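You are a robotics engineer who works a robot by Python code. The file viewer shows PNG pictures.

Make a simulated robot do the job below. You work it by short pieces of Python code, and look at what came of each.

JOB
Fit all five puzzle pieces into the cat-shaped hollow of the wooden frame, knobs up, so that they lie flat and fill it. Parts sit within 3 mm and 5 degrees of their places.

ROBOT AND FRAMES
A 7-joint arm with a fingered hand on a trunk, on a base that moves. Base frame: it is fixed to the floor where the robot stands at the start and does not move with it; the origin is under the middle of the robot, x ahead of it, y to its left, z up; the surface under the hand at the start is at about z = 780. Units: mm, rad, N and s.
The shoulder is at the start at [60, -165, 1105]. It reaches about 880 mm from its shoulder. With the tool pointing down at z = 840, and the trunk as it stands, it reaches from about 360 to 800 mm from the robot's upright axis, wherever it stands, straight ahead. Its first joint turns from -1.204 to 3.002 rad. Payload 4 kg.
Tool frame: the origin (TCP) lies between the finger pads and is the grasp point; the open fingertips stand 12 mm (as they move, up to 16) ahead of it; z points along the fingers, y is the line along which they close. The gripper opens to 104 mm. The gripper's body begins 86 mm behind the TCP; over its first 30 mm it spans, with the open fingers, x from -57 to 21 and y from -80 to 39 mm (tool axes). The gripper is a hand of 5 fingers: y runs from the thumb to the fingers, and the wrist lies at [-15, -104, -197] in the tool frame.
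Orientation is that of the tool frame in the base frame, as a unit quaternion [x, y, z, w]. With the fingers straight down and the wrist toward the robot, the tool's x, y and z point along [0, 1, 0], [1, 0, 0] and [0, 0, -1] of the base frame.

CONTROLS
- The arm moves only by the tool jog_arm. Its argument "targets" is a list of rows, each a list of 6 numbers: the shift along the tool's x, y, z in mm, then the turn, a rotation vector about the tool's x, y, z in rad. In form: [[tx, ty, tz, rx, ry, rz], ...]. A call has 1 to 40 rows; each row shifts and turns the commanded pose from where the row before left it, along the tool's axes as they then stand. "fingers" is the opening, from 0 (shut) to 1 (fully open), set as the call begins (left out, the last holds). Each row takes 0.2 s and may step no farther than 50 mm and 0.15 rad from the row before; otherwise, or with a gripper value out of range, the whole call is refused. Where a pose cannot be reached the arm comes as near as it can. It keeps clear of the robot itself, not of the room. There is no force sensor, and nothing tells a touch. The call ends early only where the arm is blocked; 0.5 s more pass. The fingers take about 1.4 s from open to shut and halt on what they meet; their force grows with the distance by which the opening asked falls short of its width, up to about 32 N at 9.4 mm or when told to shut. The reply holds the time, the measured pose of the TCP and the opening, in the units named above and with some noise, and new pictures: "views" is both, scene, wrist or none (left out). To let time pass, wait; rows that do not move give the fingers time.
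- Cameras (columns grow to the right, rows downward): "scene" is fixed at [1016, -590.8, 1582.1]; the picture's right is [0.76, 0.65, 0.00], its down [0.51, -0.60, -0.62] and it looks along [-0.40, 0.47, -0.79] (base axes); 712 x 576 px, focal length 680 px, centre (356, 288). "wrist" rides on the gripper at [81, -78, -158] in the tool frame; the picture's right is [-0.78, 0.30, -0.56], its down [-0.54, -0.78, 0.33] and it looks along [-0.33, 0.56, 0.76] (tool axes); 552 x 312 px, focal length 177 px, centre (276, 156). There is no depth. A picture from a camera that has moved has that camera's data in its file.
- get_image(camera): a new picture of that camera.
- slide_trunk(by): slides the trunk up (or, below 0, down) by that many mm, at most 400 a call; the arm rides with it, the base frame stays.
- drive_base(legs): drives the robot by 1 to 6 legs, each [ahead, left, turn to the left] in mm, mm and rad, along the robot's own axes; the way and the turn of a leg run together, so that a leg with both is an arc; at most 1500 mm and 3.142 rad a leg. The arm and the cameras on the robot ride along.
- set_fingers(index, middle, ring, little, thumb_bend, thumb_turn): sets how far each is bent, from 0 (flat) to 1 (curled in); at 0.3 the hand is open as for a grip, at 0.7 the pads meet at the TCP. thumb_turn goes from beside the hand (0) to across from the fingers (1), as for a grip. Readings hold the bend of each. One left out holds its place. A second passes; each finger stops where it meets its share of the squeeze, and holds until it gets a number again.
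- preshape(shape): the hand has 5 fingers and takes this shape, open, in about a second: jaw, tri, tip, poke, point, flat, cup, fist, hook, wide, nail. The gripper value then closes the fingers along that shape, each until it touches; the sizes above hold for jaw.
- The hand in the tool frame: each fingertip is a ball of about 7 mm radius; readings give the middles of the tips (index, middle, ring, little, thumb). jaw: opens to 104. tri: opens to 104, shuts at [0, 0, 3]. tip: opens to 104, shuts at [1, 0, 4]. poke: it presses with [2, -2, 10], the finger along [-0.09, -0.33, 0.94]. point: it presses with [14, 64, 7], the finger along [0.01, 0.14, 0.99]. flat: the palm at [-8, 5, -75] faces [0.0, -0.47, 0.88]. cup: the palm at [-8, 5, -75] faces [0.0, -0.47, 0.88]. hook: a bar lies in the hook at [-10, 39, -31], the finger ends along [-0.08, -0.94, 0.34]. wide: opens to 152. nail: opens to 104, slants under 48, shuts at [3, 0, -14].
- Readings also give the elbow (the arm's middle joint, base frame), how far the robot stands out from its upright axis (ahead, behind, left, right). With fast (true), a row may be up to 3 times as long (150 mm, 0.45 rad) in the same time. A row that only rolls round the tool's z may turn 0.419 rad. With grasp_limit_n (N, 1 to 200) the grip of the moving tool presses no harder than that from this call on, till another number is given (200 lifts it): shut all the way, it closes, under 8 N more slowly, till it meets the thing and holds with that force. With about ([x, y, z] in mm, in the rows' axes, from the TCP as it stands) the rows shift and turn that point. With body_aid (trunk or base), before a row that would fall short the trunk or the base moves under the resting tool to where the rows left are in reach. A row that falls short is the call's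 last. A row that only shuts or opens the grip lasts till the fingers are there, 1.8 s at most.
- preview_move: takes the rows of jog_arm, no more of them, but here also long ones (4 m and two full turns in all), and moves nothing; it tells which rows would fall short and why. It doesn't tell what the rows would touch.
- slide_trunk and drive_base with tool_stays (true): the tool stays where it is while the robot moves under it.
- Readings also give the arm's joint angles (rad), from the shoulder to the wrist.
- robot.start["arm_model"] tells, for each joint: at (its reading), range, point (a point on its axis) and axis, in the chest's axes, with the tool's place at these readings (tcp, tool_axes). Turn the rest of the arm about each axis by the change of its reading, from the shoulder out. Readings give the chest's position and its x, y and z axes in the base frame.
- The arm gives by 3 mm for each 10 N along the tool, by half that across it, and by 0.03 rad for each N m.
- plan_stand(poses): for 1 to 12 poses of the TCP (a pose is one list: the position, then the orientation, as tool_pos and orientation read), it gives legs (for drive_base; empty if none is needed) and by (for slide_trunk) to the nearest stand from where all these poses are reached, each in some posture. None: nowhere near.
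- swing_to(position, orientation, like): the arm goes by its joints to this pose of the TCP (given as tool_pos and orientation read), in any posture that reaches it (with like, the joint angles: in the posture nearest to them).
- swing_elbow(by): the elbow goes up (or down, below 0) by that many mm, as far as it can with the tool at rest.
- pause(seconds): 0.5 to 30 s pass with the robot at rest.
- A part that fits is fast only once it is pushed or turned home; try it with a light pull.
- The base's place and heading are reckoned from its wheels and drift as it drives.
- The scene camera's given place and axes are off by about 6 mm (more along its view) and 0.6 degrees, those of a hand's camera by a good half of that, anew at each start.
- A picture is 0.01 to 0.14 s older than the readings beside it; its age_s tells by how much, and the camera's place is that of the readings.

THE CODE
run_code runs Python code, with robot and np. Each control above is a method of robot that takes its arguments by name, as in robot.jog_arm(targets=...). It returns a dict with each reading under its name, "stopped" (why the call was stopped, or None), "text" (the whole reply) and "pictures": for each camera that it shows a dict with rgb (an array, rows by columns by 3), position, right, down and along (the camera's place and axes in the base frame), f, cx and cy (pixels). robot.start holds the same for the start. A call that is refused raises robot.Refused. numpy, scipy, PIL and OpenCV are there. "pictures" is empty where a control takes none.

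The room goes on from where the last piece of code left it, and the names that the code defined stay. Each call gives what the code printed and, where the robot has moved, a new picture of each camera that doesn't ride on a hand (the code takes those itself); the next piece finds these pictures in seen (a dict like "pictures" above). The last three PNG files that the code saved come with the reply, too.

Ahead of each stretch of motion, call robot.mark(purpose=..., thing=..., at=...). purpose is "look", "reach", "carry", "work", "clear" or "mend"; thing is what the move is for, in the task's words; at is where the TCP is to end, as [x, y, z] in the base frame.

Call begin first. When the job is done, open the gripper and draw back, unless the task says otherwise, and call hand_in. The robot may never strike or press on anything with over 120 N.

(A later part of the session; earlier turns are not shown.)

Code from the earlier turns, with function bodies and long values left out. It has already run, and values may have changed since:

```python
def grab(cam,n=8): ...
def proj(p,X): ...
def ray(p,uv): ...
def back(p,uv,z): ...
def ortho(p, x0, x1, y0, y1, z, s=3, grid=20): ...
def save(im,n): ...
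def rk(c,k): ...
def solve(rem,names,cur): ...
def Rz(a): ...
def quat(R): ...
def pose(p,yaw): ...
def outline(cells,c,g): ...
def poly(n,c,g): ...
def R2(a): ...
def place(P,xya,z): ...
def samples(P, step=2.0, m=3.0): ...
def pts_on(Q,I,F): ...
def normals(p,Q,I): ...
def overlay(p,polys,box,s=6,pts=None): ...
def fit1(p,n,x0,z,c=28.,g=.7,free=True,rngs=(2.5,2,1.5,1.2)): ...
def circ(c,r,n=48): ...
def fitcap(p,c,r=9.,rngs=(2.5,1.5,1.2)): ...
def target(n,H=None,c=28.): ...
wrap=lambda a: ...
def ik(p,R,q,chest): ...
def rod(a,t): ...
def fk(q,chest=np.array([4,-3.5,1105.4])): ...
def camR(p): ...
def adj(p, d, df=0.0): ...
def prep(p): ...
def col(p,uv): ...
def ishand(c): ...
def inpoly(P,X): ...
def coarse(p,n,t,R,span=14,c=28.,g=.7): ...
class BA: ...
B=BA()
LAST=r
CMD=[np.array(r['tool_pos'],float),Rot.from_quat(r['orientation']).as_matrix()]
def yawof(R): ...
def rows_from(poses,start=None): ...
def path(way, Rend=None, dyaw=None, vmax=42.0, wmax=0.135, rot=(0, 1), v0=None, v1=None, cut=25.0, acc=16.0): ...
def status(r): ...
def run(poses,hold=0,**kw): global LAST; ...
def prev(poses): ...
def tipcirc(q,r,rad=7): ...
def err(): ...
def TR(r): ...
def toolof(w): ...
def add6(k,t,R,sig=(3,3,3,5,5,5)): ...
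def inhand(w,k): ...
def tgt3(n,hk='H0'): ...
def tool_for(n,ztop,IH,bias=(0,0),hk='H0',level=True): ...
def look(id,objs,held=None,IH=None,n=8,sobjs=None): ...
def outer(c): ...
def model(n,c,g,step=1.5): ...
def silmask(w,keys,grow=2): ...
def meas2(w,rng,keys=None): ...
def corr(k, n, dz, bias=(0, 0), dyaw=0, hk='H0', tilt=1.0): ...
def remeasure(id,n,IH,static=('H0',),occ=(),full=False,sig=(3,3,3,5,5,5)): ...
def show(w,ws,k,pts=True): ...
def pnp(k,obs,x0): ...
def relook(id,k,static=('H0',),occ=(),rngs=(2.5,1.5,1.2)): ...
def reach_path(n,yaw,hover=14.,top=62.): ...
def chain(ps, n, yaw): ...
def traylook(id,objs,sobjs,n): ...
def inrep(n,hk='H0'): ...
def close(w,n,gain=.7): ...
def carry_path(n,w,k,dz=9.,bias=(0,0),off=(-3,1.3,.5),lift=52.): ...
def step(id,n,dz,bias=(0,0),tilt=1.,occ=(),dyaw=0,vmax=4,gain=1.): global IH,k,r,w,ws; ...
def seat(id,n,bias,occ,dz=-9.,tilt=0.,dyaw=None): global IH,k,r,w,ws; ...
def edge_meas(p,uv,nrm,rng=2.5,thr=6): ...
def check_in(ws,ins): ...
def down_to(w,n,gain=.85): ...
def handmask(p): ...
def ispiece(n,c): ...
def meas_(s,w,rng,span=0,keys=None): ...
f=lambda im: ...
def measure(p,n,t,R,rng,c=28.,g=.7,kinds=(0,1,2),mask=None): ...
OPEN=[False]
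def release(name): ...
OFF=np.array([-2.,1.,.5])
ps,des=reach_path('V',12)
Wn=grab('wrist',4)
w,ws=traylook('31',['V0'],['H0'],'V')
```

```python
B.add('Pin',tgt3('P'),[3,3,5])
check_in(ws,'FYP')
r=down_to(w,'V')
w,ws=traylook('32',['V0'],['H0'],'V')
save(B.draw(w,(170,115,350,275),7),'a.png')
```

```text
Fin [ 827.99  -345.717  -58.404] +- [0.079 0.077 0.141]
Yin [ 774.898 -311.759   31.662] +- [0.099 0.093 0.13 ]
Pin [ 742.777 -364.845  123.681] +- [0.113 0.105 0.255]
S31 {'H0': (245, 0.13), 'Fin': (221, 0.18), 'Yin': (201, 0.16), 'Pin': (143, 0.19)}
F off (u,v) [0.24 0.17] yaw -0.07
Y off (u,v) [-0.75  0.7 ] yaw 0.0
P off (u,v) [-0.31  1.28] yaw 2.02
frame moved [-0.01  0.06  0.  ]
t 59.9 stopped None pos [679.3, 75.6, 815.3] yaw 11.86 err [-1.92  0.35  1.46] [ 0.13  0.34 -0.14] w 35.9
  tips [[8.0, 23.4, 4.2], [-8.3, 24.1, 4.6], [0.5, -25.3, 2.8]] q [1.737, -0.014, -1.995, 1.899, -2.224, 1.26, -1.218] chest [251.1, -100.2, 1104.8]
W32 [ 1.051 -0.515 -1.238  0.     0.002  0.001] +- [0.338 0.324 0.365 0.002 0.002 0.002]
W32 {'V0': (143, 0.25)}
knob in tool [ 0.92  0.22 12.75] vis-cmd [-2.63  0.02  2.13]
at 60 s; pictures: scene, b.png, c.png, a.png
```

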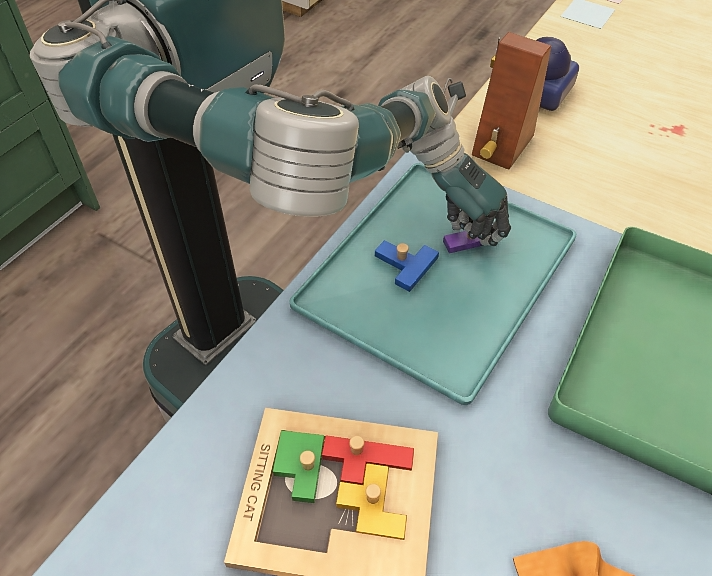

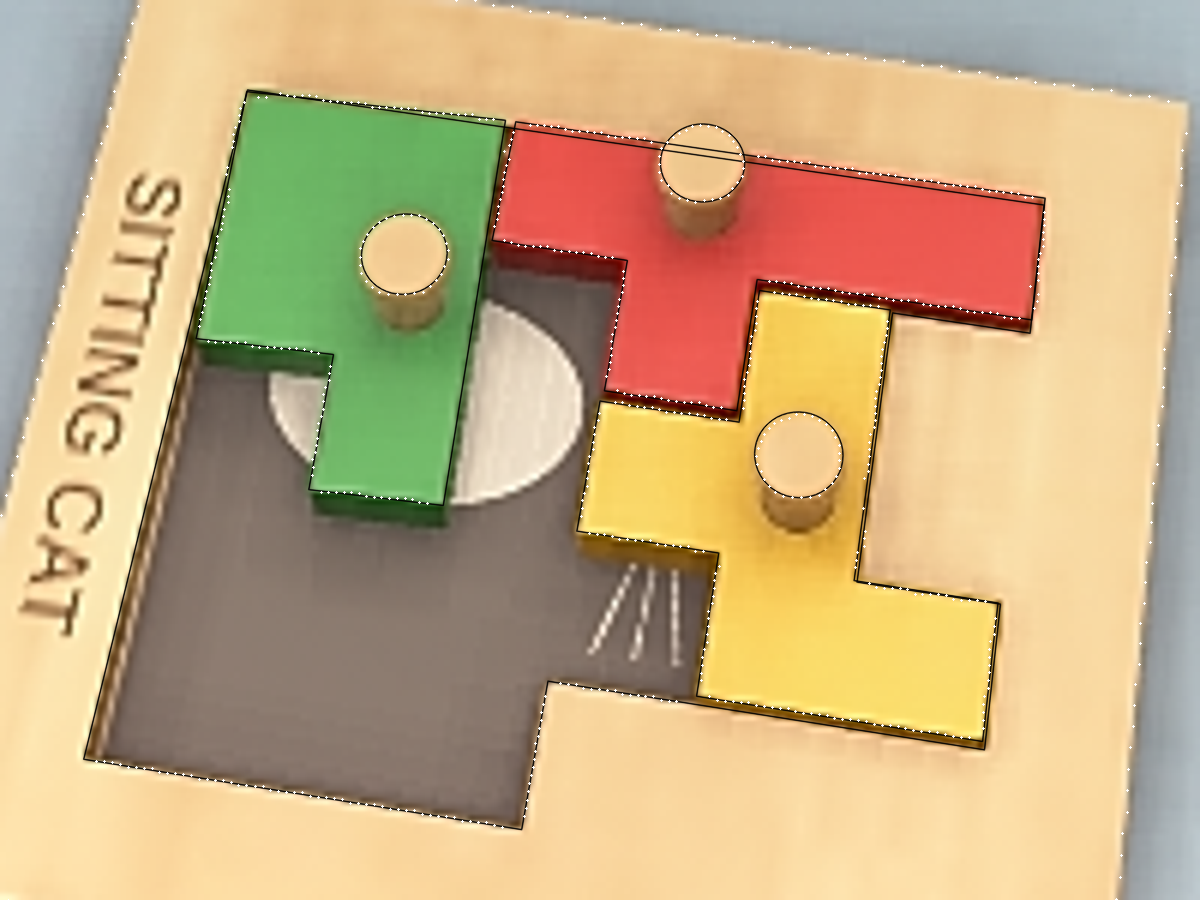

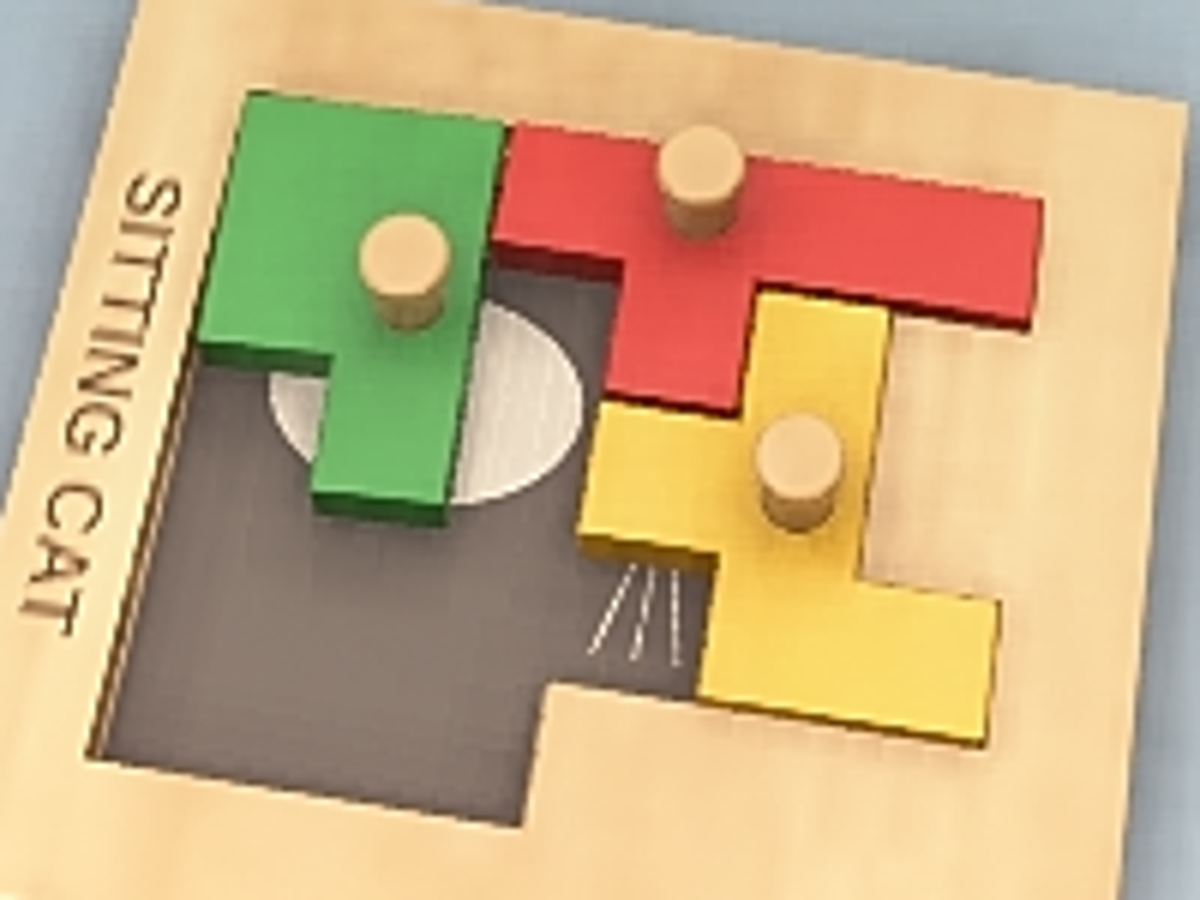

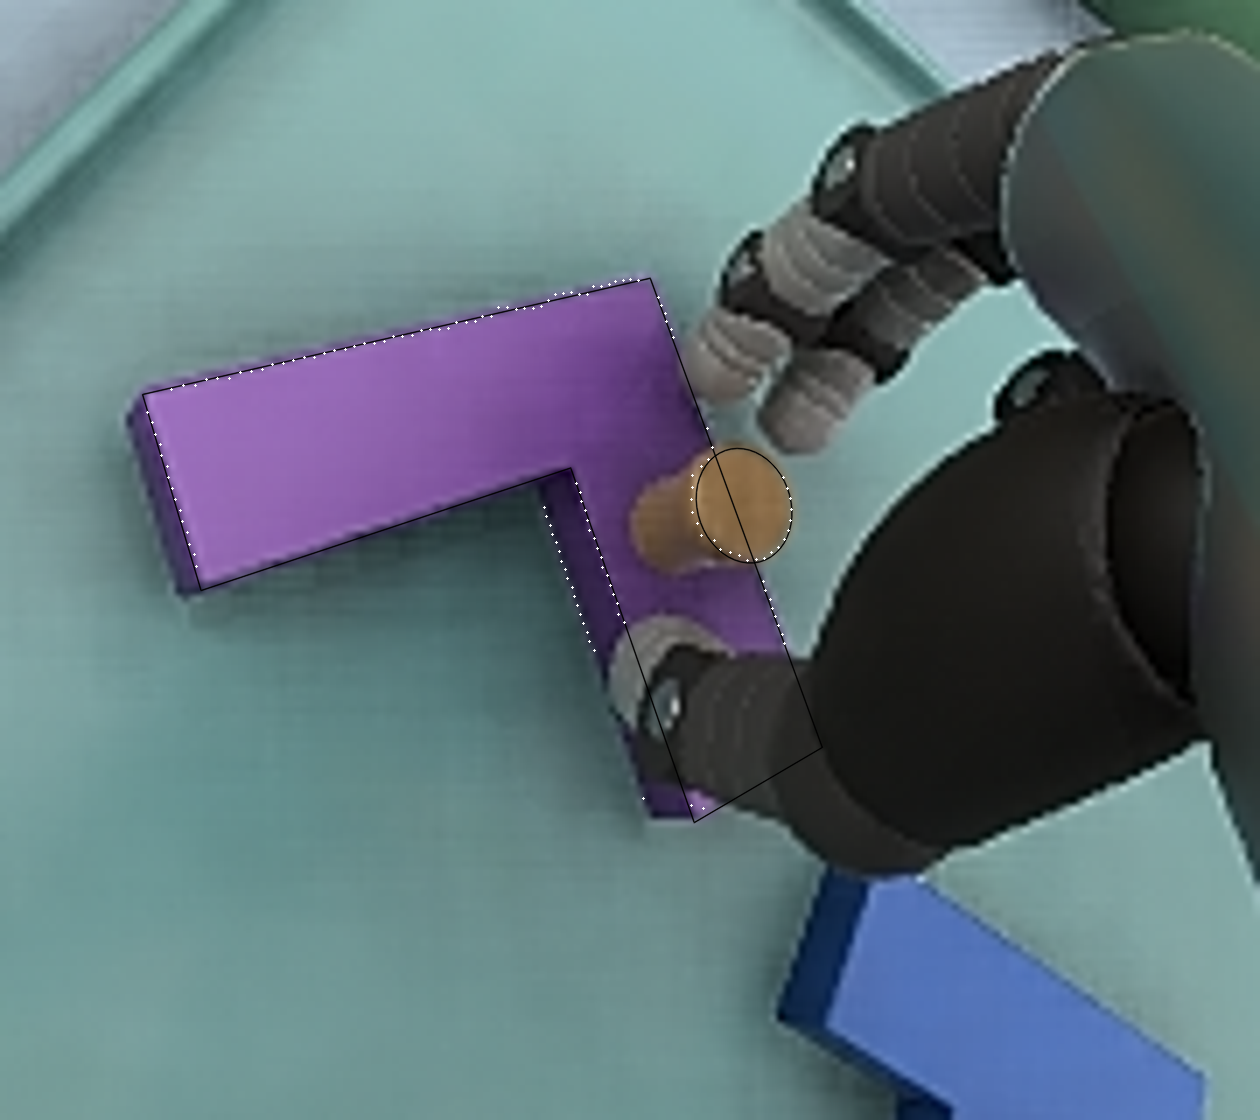

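```python
wv=B.view('Wrel',Wn,'wrist',['H0'],sig=(.6,.002)); add6('Prel',*B.obj('Ph30'),sig=(3,3,.3,5,.3,.3)); wv['occ']=['Prel','Fin','Yin']
for rng in (3,1.5): meas2(wv,rng); B.solve(['Wrel'],[wv])
wv['objs'].append('Prel')
for rng in (2.5,1.5,1.2): meas2(wv,rng); B.solve(['Wrel','Prel'],[wv])
corr('Prel','P',0); save(B.draw(wv,(170,115,350,275),6),'c.png')
r=close(w,'V',gain=1.)
OPEN[0]=False
w,ws=look('33',[],sobjs=[]); k='Vh33'; add6(k,*B.obj('V0'),sig=(3,3,1,5,2,2)); w['objs']=[k]; ws['objs']=[k]
for rng in (2.5,1.5,1.2): meas2(w,rng); meas2(ws,rng); B.solve([k],[w,ws])
B.report([k],[w,ws]); print(inhand(w,k)[0].round(2)); show(w,ws,k)
```

```text
bottom off (u,v,z): [0.22 1.38] -8.07 yaw 3.07 tilt [ 0.01 -0.35]
t 61.7 stopped None pos [679.1, 76.8, 814.8] yaw 11.86 err [-1.77  0.78  0.96] [ 0.13  0.34 -0.14] w 10.5
  tips [[9.4, 12.0, 2.8], [-8.5, 9.0, 2.8], [0.0, -10.8, 1.6]] q [1.735, -0.017, -1.995, 1.895, -2.224, 1.262, -1.216] chest [251.1, -100.2, 1104.8]
[0.68, 0.7, 1.0, 1.0, 0.66, 1.0]
Vh33 [ 679.101   78.073  802.731 -120.348   -0.633    0.511] +- [0.211 0.126 0.266 0.239 0.621 0.611]
W33 {'Vh33': (118, 0.24)}
S33 {'Vh33': (38, 0.2)}
[ 0.72  1.92 11.59]
at 62 s; pictures: scene, c.png, a.png, b.png
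```

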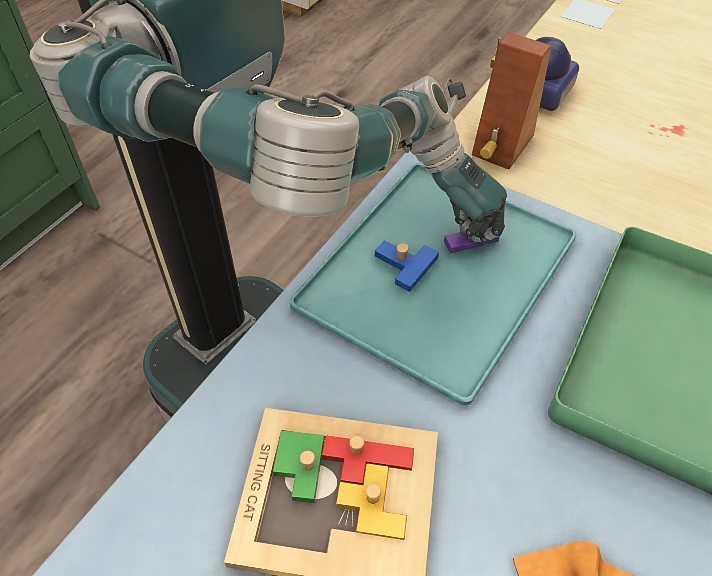

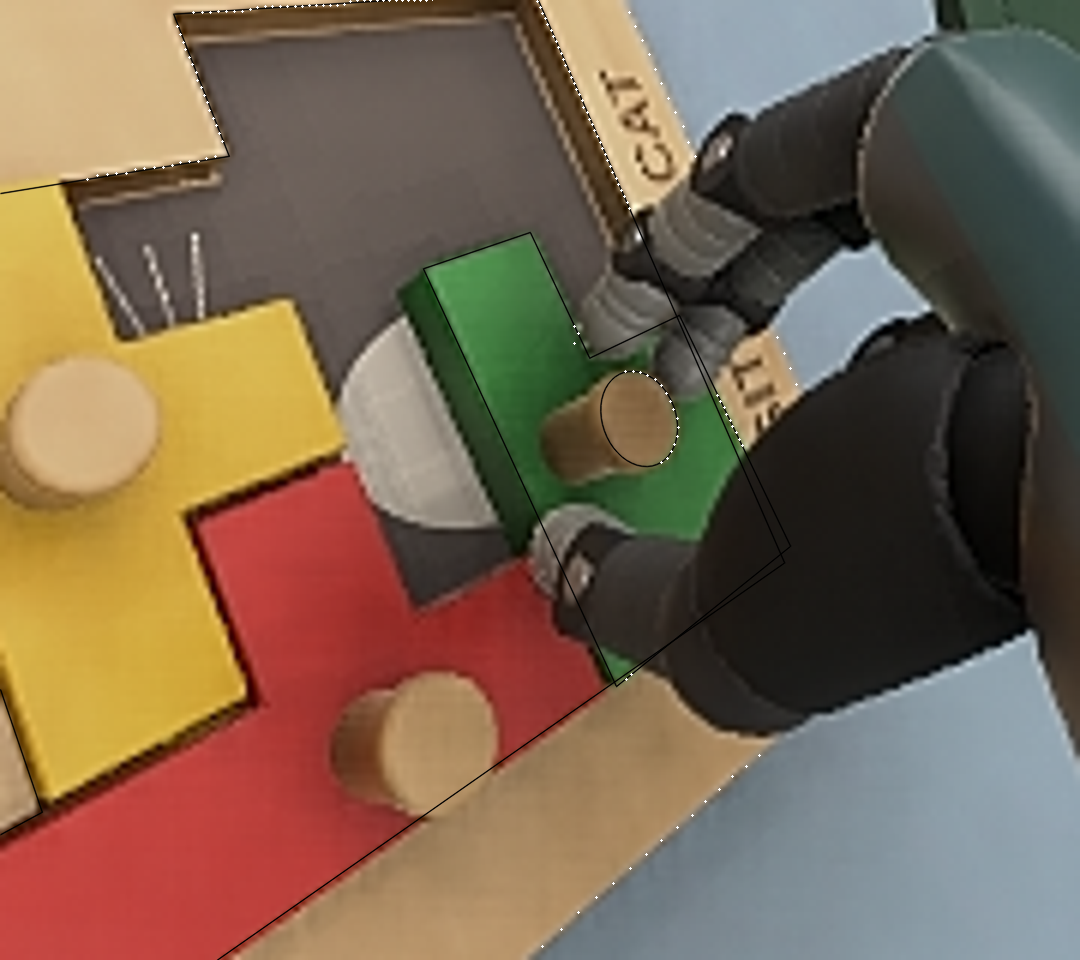

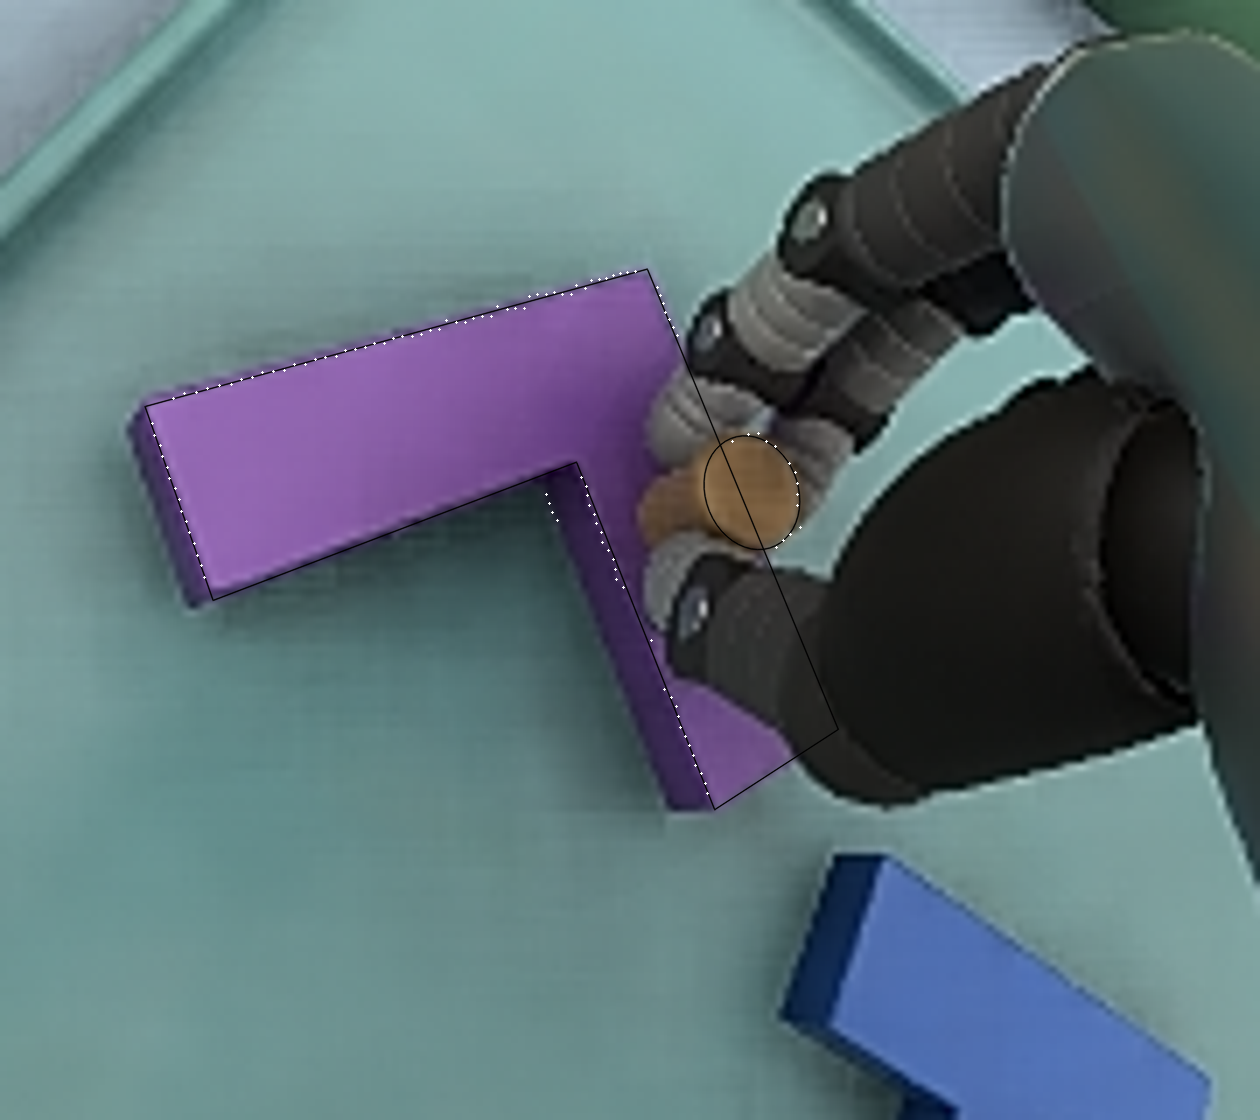

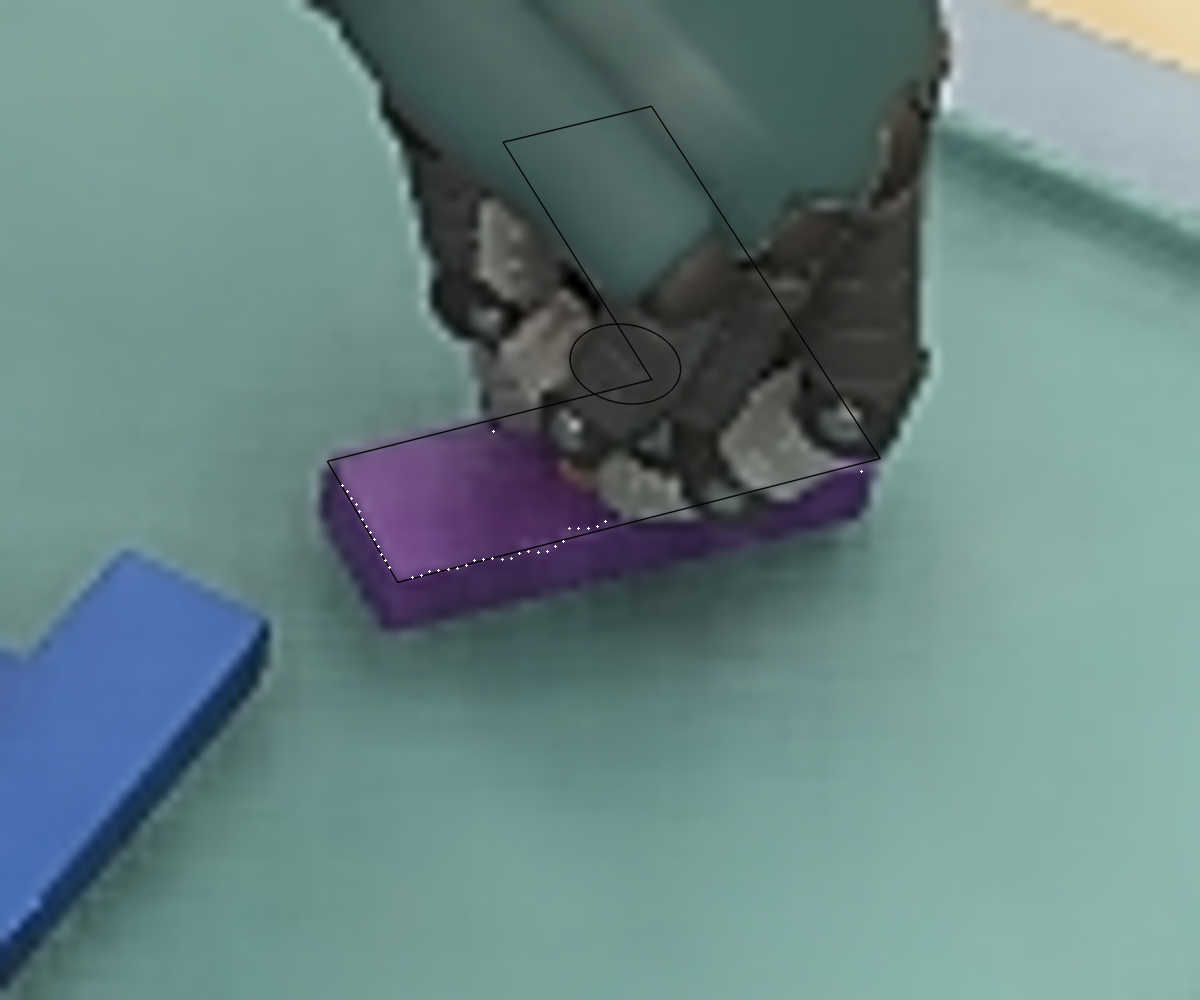

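```python
ps,tp,IH=carry_path('V',w,k,dz=12,bias=(-.3,.3),off=(-3.4,2,-.5),lift=56)
pr=prev(ps)
if 'every row is in reach' in pr['text']:
    robot.mark(purpose='carry',thing='purple puzzle piece',at=[float(tp[0]-3),float(tp[1]+2),816.])
    r=run(ps); print(r['bend'])
    w,ws,k=remeasure('34','V',IH,occ=('Fin','Yin','Pin')); show(w,ws,k); corr(k,'V',1.2);
    print('vis-cmd',(toolof(w)[0]-CMD[0]).round(2))
```

```text
20 every row is in reach
fingertips at the last pose, as now bent (base frame): [[754.0, -440.0, 835.0], [737.0, -433.0, 835.0], [727.0, -413.0, 902.0], [716.0, -410.0, 907.0], [752.0, -416.0, 836.0]]
t 66.6 stopped None pos [751.3, -427.0, 835.4] yaw -106.10 err [ 0.57  0.44 -2.12] [ 0.02  0.11 -0.11] w 9.1
  tips [[8.2, 10.7, 4.4], [-8.3, 8.2, 2.2], [0.0, -10.8, 1.6]] q [1.822, 0.864, -2.135, 1.705, -1.761, 1.754, -0.487] chest [249.8, -101.6, 1108.1]
[0.68, 0.7, 1.0, 1.0, 0.66, 1.0]
W34 [ 0.193  2.003 -0.893 -0.002 -0.001 -0.001] +- [0.313 0.286 0.187 0.001 0.001 0.001]
Vh34 [ 749.956 -426.4    825.04   120.808    2.594   -0.303] +- [0.153 0.135 0.335 0.162 0.468 0.293]
W34 {'H0': (113, 0.13), 'Vh34': (142, 0.16)}
S34 {'H0': (159, 0.17), 'Vh34': (126, 0.18)}
in hand [ 0.65  1.02 11.53]
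bottom off (u,v,z): [-0.36  3.31] 11.63 yaw -0.85 tilt [ 2.59 -0.3 ]
vis-cmd [-1.09  2.14 -0.94]
at 67 s; pictures: scene, a.png, b.png
```

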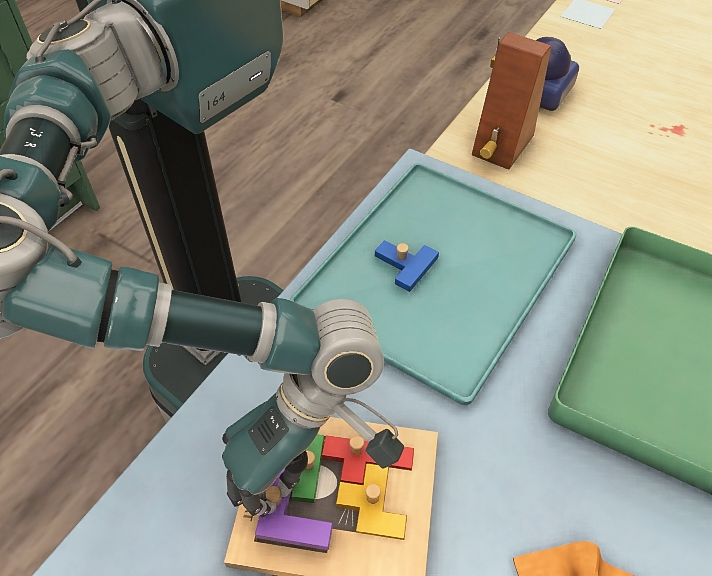

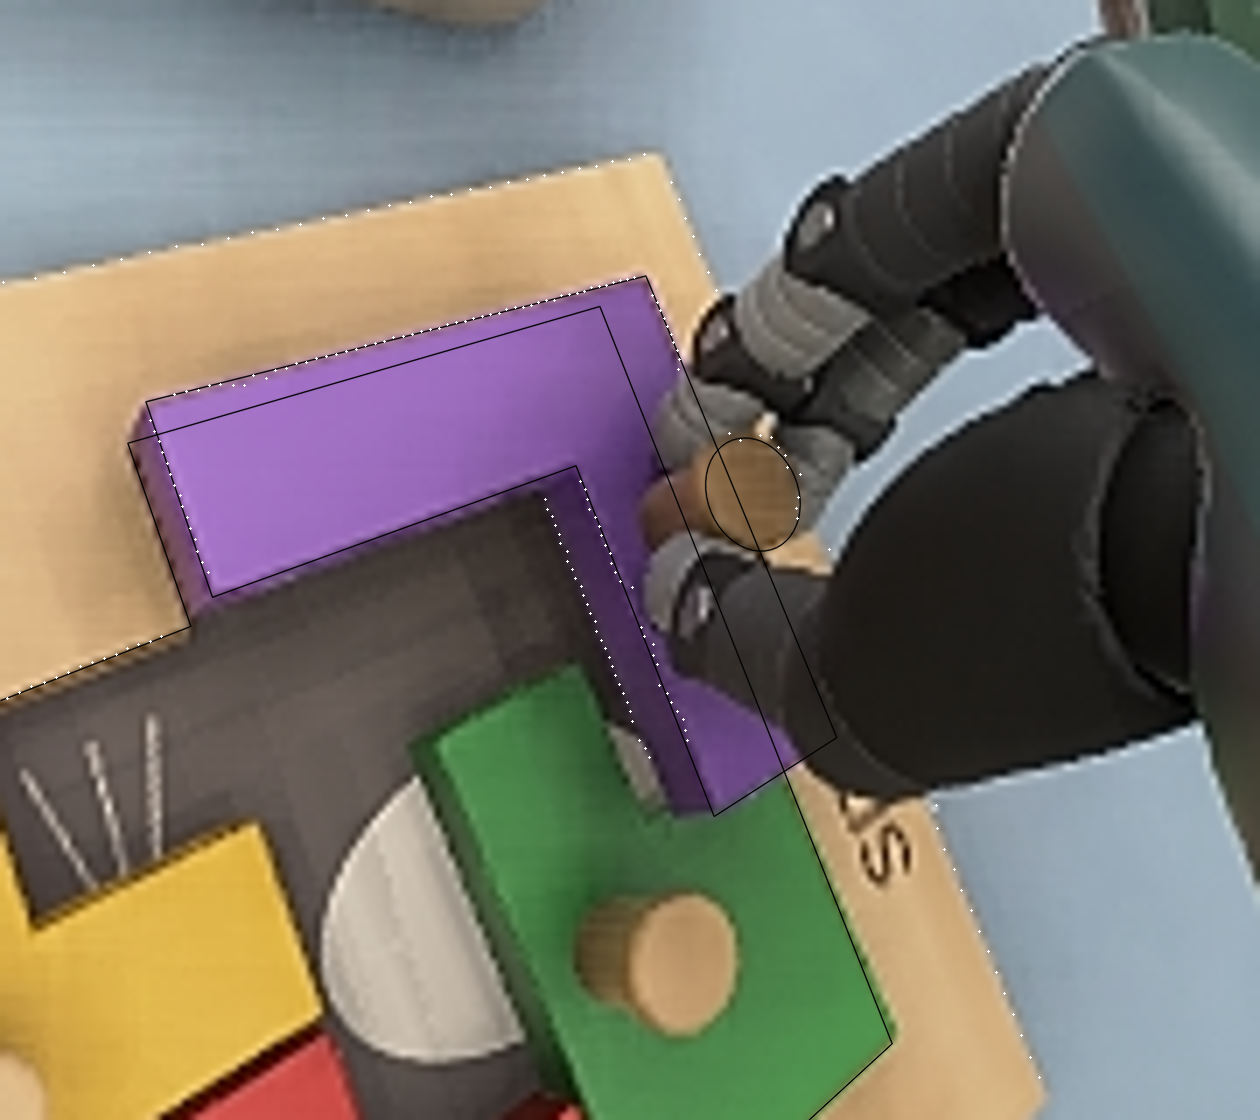

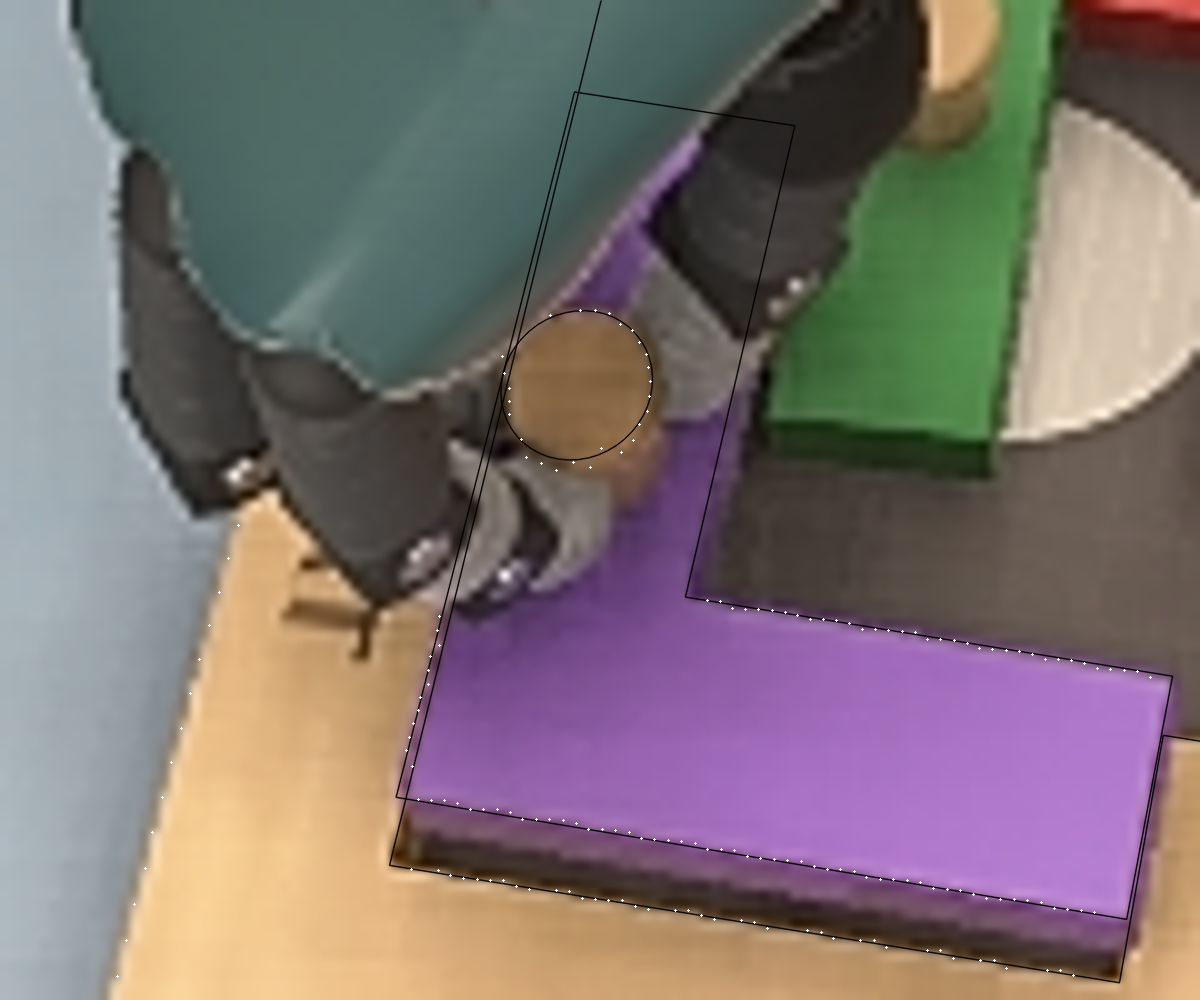

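```python
OCC=('Fin','Yin','Pin')
step('35','V',2.0,bias=(2.0,0.),occ=OCC,tilt=1.)
```

```text
bottom off (u,v,z): [-0.36  3.31] 11.63 yaw -0.85 tilt [ 2.59 -0.3 ]
t 67.6 stopped None pos [747.6, -429.6, 827.9] yaw -104.95 err [-1.69  0.46 -0.03] [0.02 0.31 0.18] w 9.1
  tips [[8.2, 10.7, 4.4], [-8.3, 8.2, 2.2], [0.0, -10.8, 1.6]] q [1.806, 0.846, -2.155, 1.716, -1.794, 1.765, -0.469] chest [249.8, -101.6, 1108.1]
[0.68, 0.7, 1.0, 1.0, 0.66, 1.0]
W35 [-0.174  0.612 -0.925 -0.005  0.     0.004] +- [0.353 0.289 0.275 0.001 0.002 0.001]
Vh35 [ 747.569 -429.146  817.432  121.574    0.224    0.611] +- [0.161 0.139 0.312 0.166 0.456 0.293]
W35 {'H0': (86, 0.11), 'Vh35': (141, 0.15)}
S35 {'H0': (121, 0.16), 'Vh35': (131, 0.18)}
in hand [ 0.74  1.11 11.42]
bottom off (u,v,z): [ 1.04 -0.59] 4.01 yaw -0.09 tilt [0.22 0.61]
vis-cmd [-2.05  2.66  0.86]
at 68 s; pictures: scene, a.png, b.png
```

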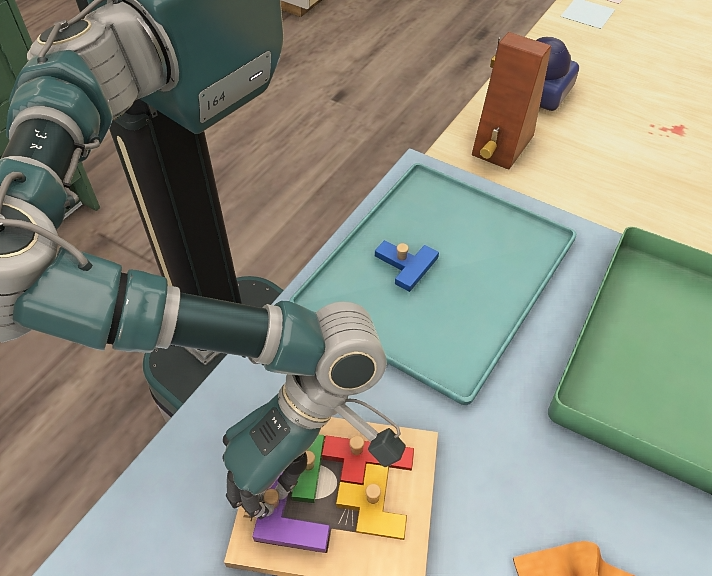

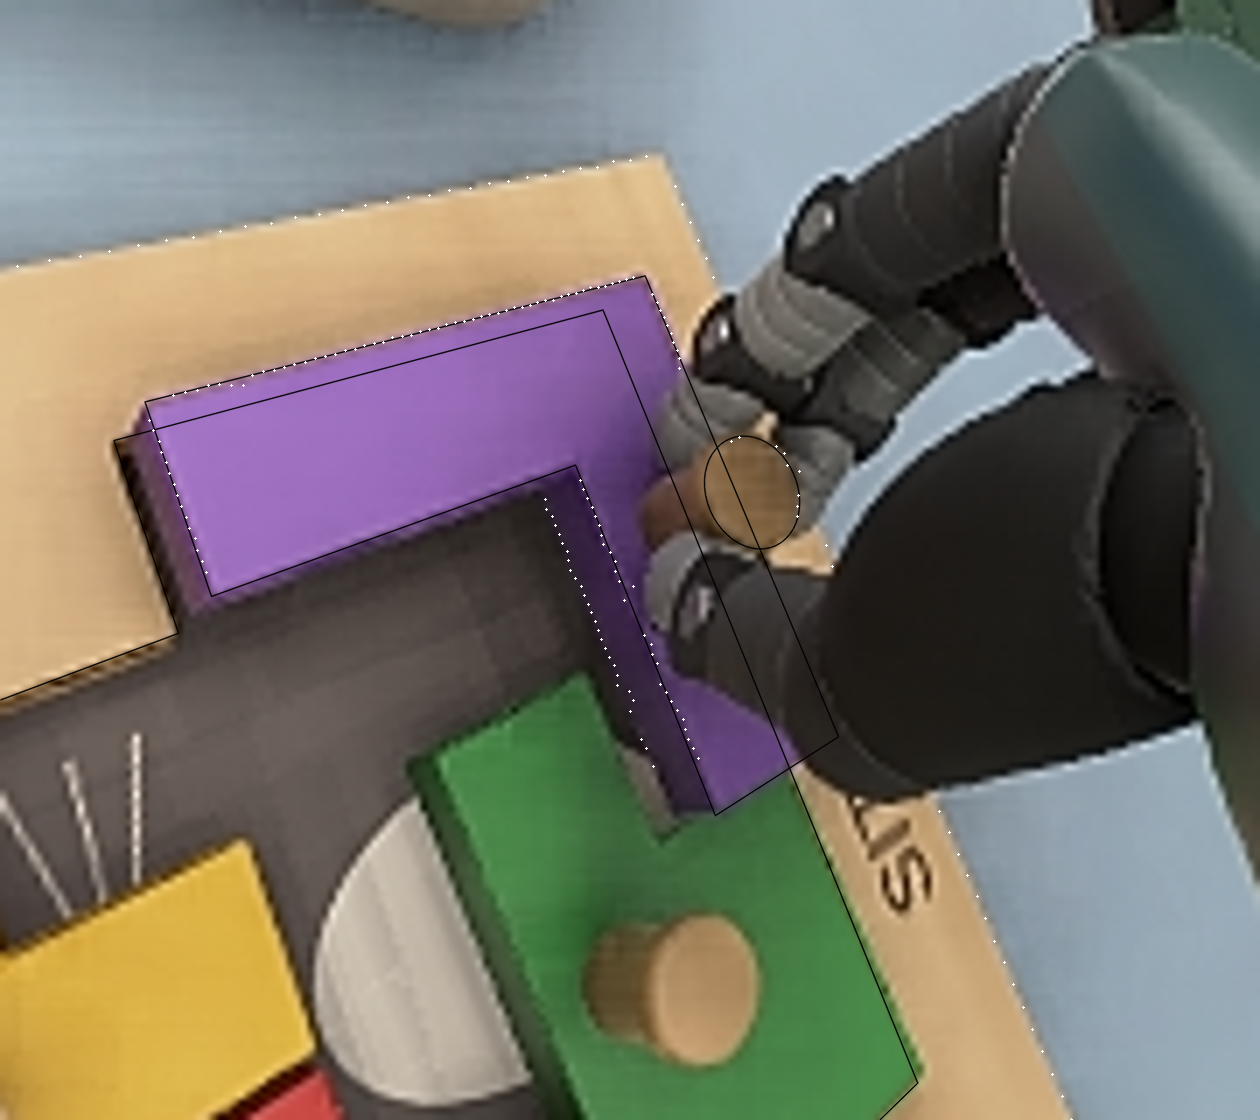

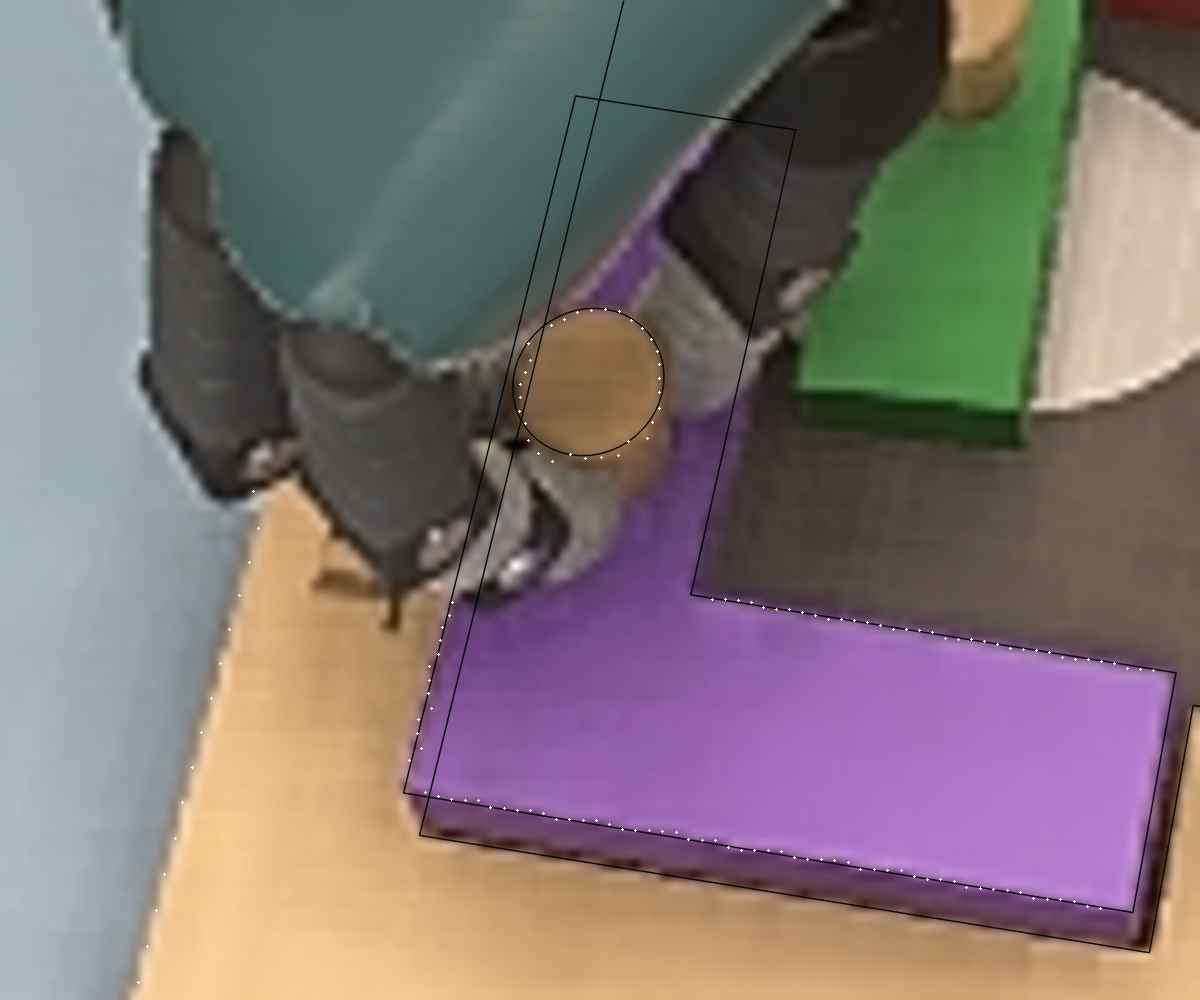

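```python
IH=inhand(w,k)
pa,Ra=corr(k,'V',1.3,bias=(1.0,0.),tilt=.5); pb,Rb=corr(k,'V',1.2,bias=(-1.5,0.),tilt=.5)
r=run([(pa,Ra),(pa*.6+pb*.4,Ra),(pb,Rb)]); print(r['bend'])
def refitP(w,ws,keys=('Pin',)):
    for kk in keys:
        for v in (w,ws):
            if kk not in v['objs']: v['objs'].append(kk)
        for rng in (2,1.5,1.2):
            for v in (w,ws):
                v['mask']=v['hm']|silmask(v,[k]); B.meas(v,rng,keys=[kk])
            B.solve([kk],[w,ws])
        inrep(kk[0])
w,ws,k=remeasure('36','V',IH,occ=OCC); corr(k,'V',0); refitP(w,ws); show(w,ws,k)
print('vis-cmd',(toolof(w)[0]-CMD[0]).round(2))
```

```text
bottom off (u,v,z): [ 1.04 -0.59] 4.01 yaw -0.09 tilt [0.22 0.61]
bottom off (u,v,z): [ 1.04 -0.59] 4.01 yaw -0.09 tilt [0.22 0.61]
t 68.5 stopped None pos [745.7, -427.2, 826.5] yaw -105.08 err [-2.64  0.34  1.37] [ 0.04 -0.06 -0.  ] w 9.3
  tips [[8.2, 10.7, 4.4], [-9.1, 8.8, 2.7], [-0.8, -11.1, 2.4]] q [1.801, 0.848, -2.155, 1.726, -1.801, 1.758, -0.452] chest [249.8, -101.6, 1108.1]
[0.68, 0.69, 1.0, 1.0, 0.66, 1.0]
W36 [ 0.066  0.963 -0.621 -0.002  0.001 -0.   ] +- [0.354 0.289 0.27  0.001 0.002 0.001]
Vh36 [ 745.715 -427.652  814.257  122.249   -0.228   -0.322] +- [0.163 0.141 0.329 0.165 0.459 0.343]
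W36 {'H0': (88, 0.08), 'Vh36': (115, 0.14)}
S36 {'H0': (119, 0.16), 'Vh36': (128, 0.16)}
in hand [ 0.73  1.01 11.22]
bottom off (u,v,z): [-1.02 -1.26] 0.84 yaw 0.59 tilt [-0.23 -0.32]
P off (u,v) [-0.57  0.55] yaw 0.67
vis-cmd [-3.06  1.54  0.29]
at 69 s; pictures: scene, a.png, b.png
```

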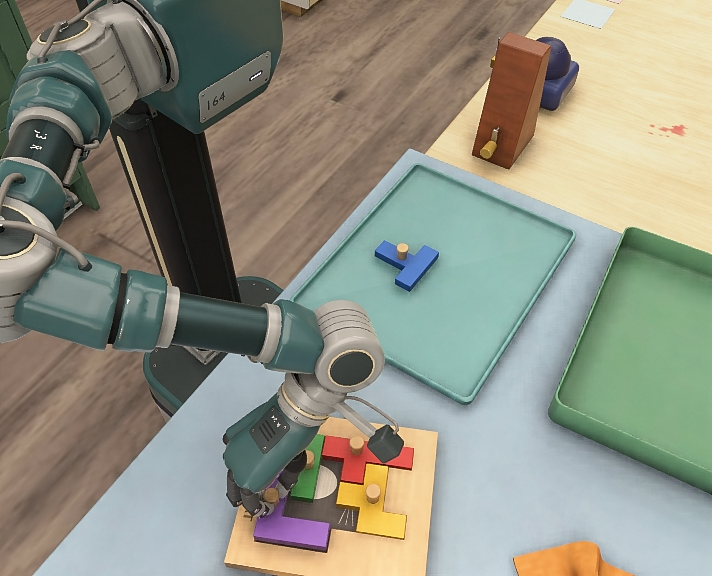

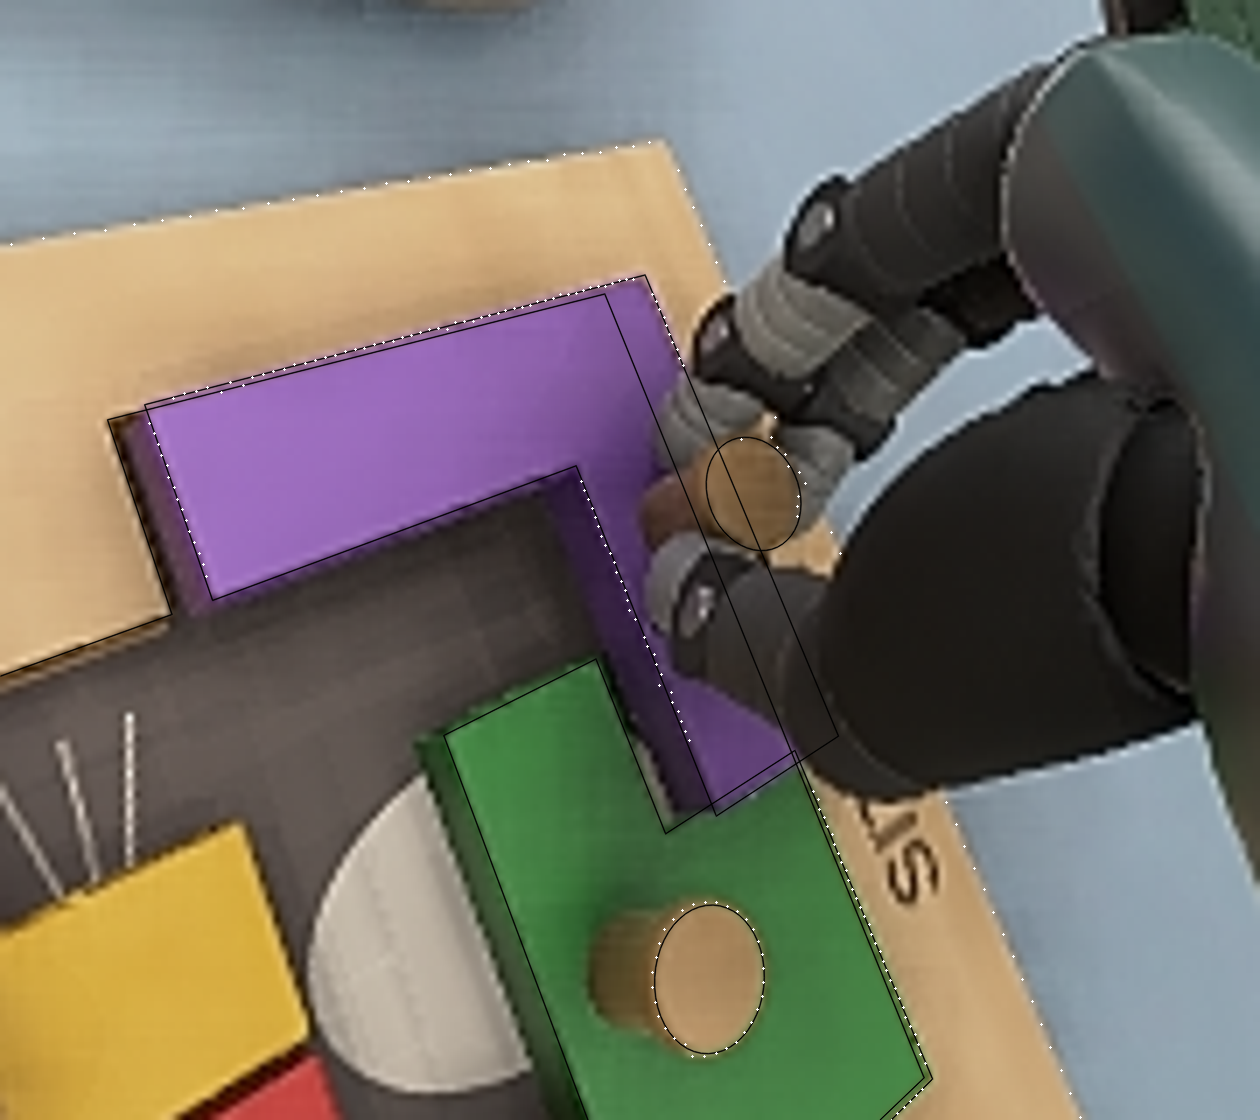

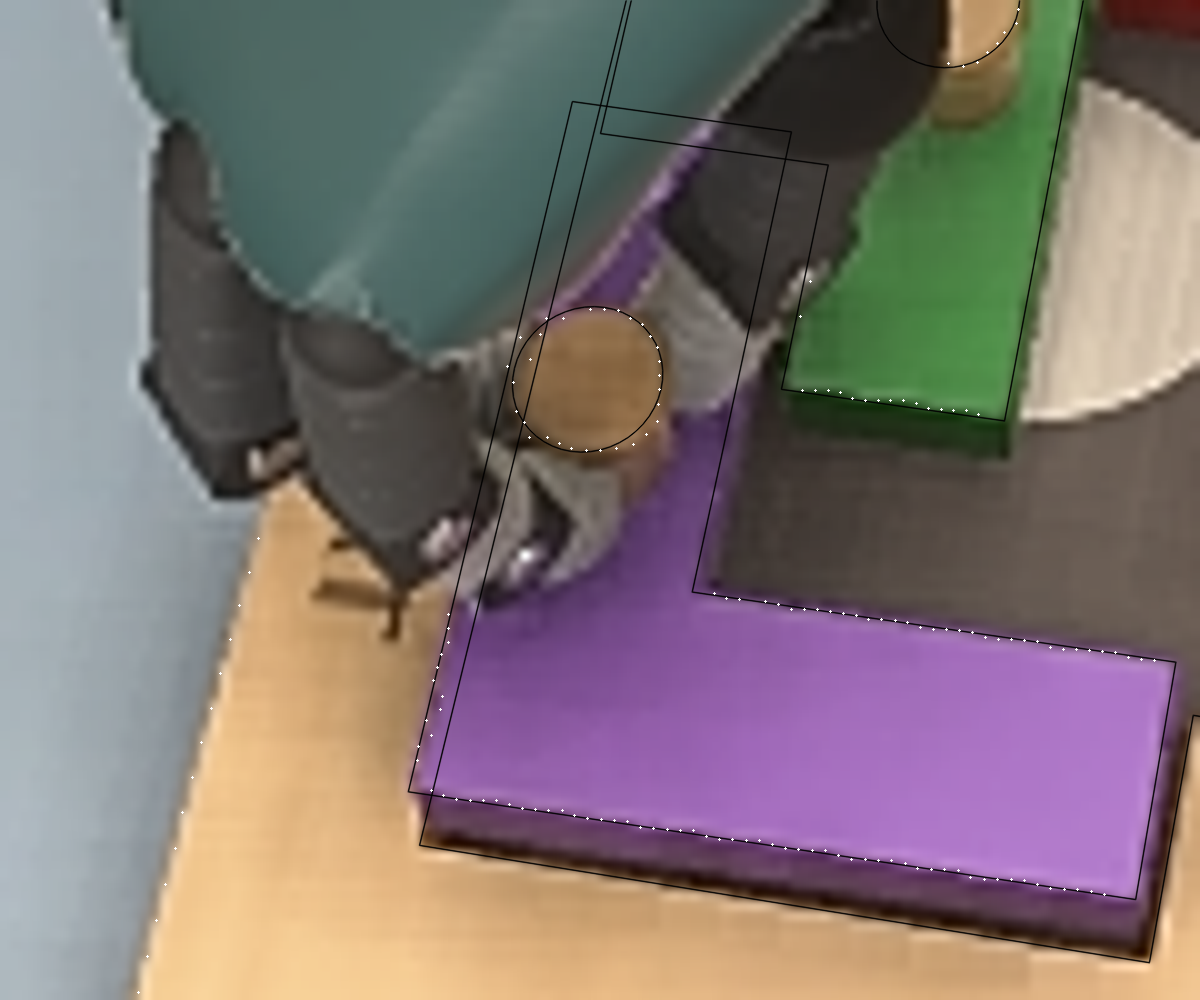

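```python
step('37','V',0.9,bias=(-.3,0.1),occ=OCC,tilt=0.)
```

```text
bottom off (u,v,z): [-1.02 -1.26] 0.84 yaw 0.59 tilt [-0.23 -0.32]
t 69.1 stopped None pos [748.3, -426.3, 826.7] yaw -105.89 err [-1.57  1.17  1.51] [ 0.16  0.02 -0.23] w 8.0
  tips [[9.0, 10.0, 4.7], [-9.1, 8.8, 2.7], [-0.8, -11.1, 2.4]] q [1.799, 0.841, -2.152, 1.714, -1.792, 1.761, -0.449] chest [249.9, -101.7, 1108.1]
[0.67, 0.69, 1.0, 1.0, 0.66, 1.0]
W37 [-0.737  1.208 -0.752 -0.    -0.001 -0.003] +- [0.355 0.291 0.27  0.001 0.002 0.001]
Vh37 [ 747.057 -426.713  814.595  124.084   -0.832   -0.872] +- [0.171 0.146 0.33  0.167 0.456 0.349]
W37 {'H0': (88, 0.1), 'Vh37': (118, 0.21)}
S37 {'H0': (142, 0.17), 'Vh37': (127, 0.15)}
in hand [ 0.65  1.14 11.38]
bottom off (u,v,z): [-0.94  0.4 ] 1.18 yaw 2.42 tilt [-0.83 -0.87]
vis-cmd [-3.1   2.51  0.72]
at 69 s; pictures: scene, a.png, b.png
```

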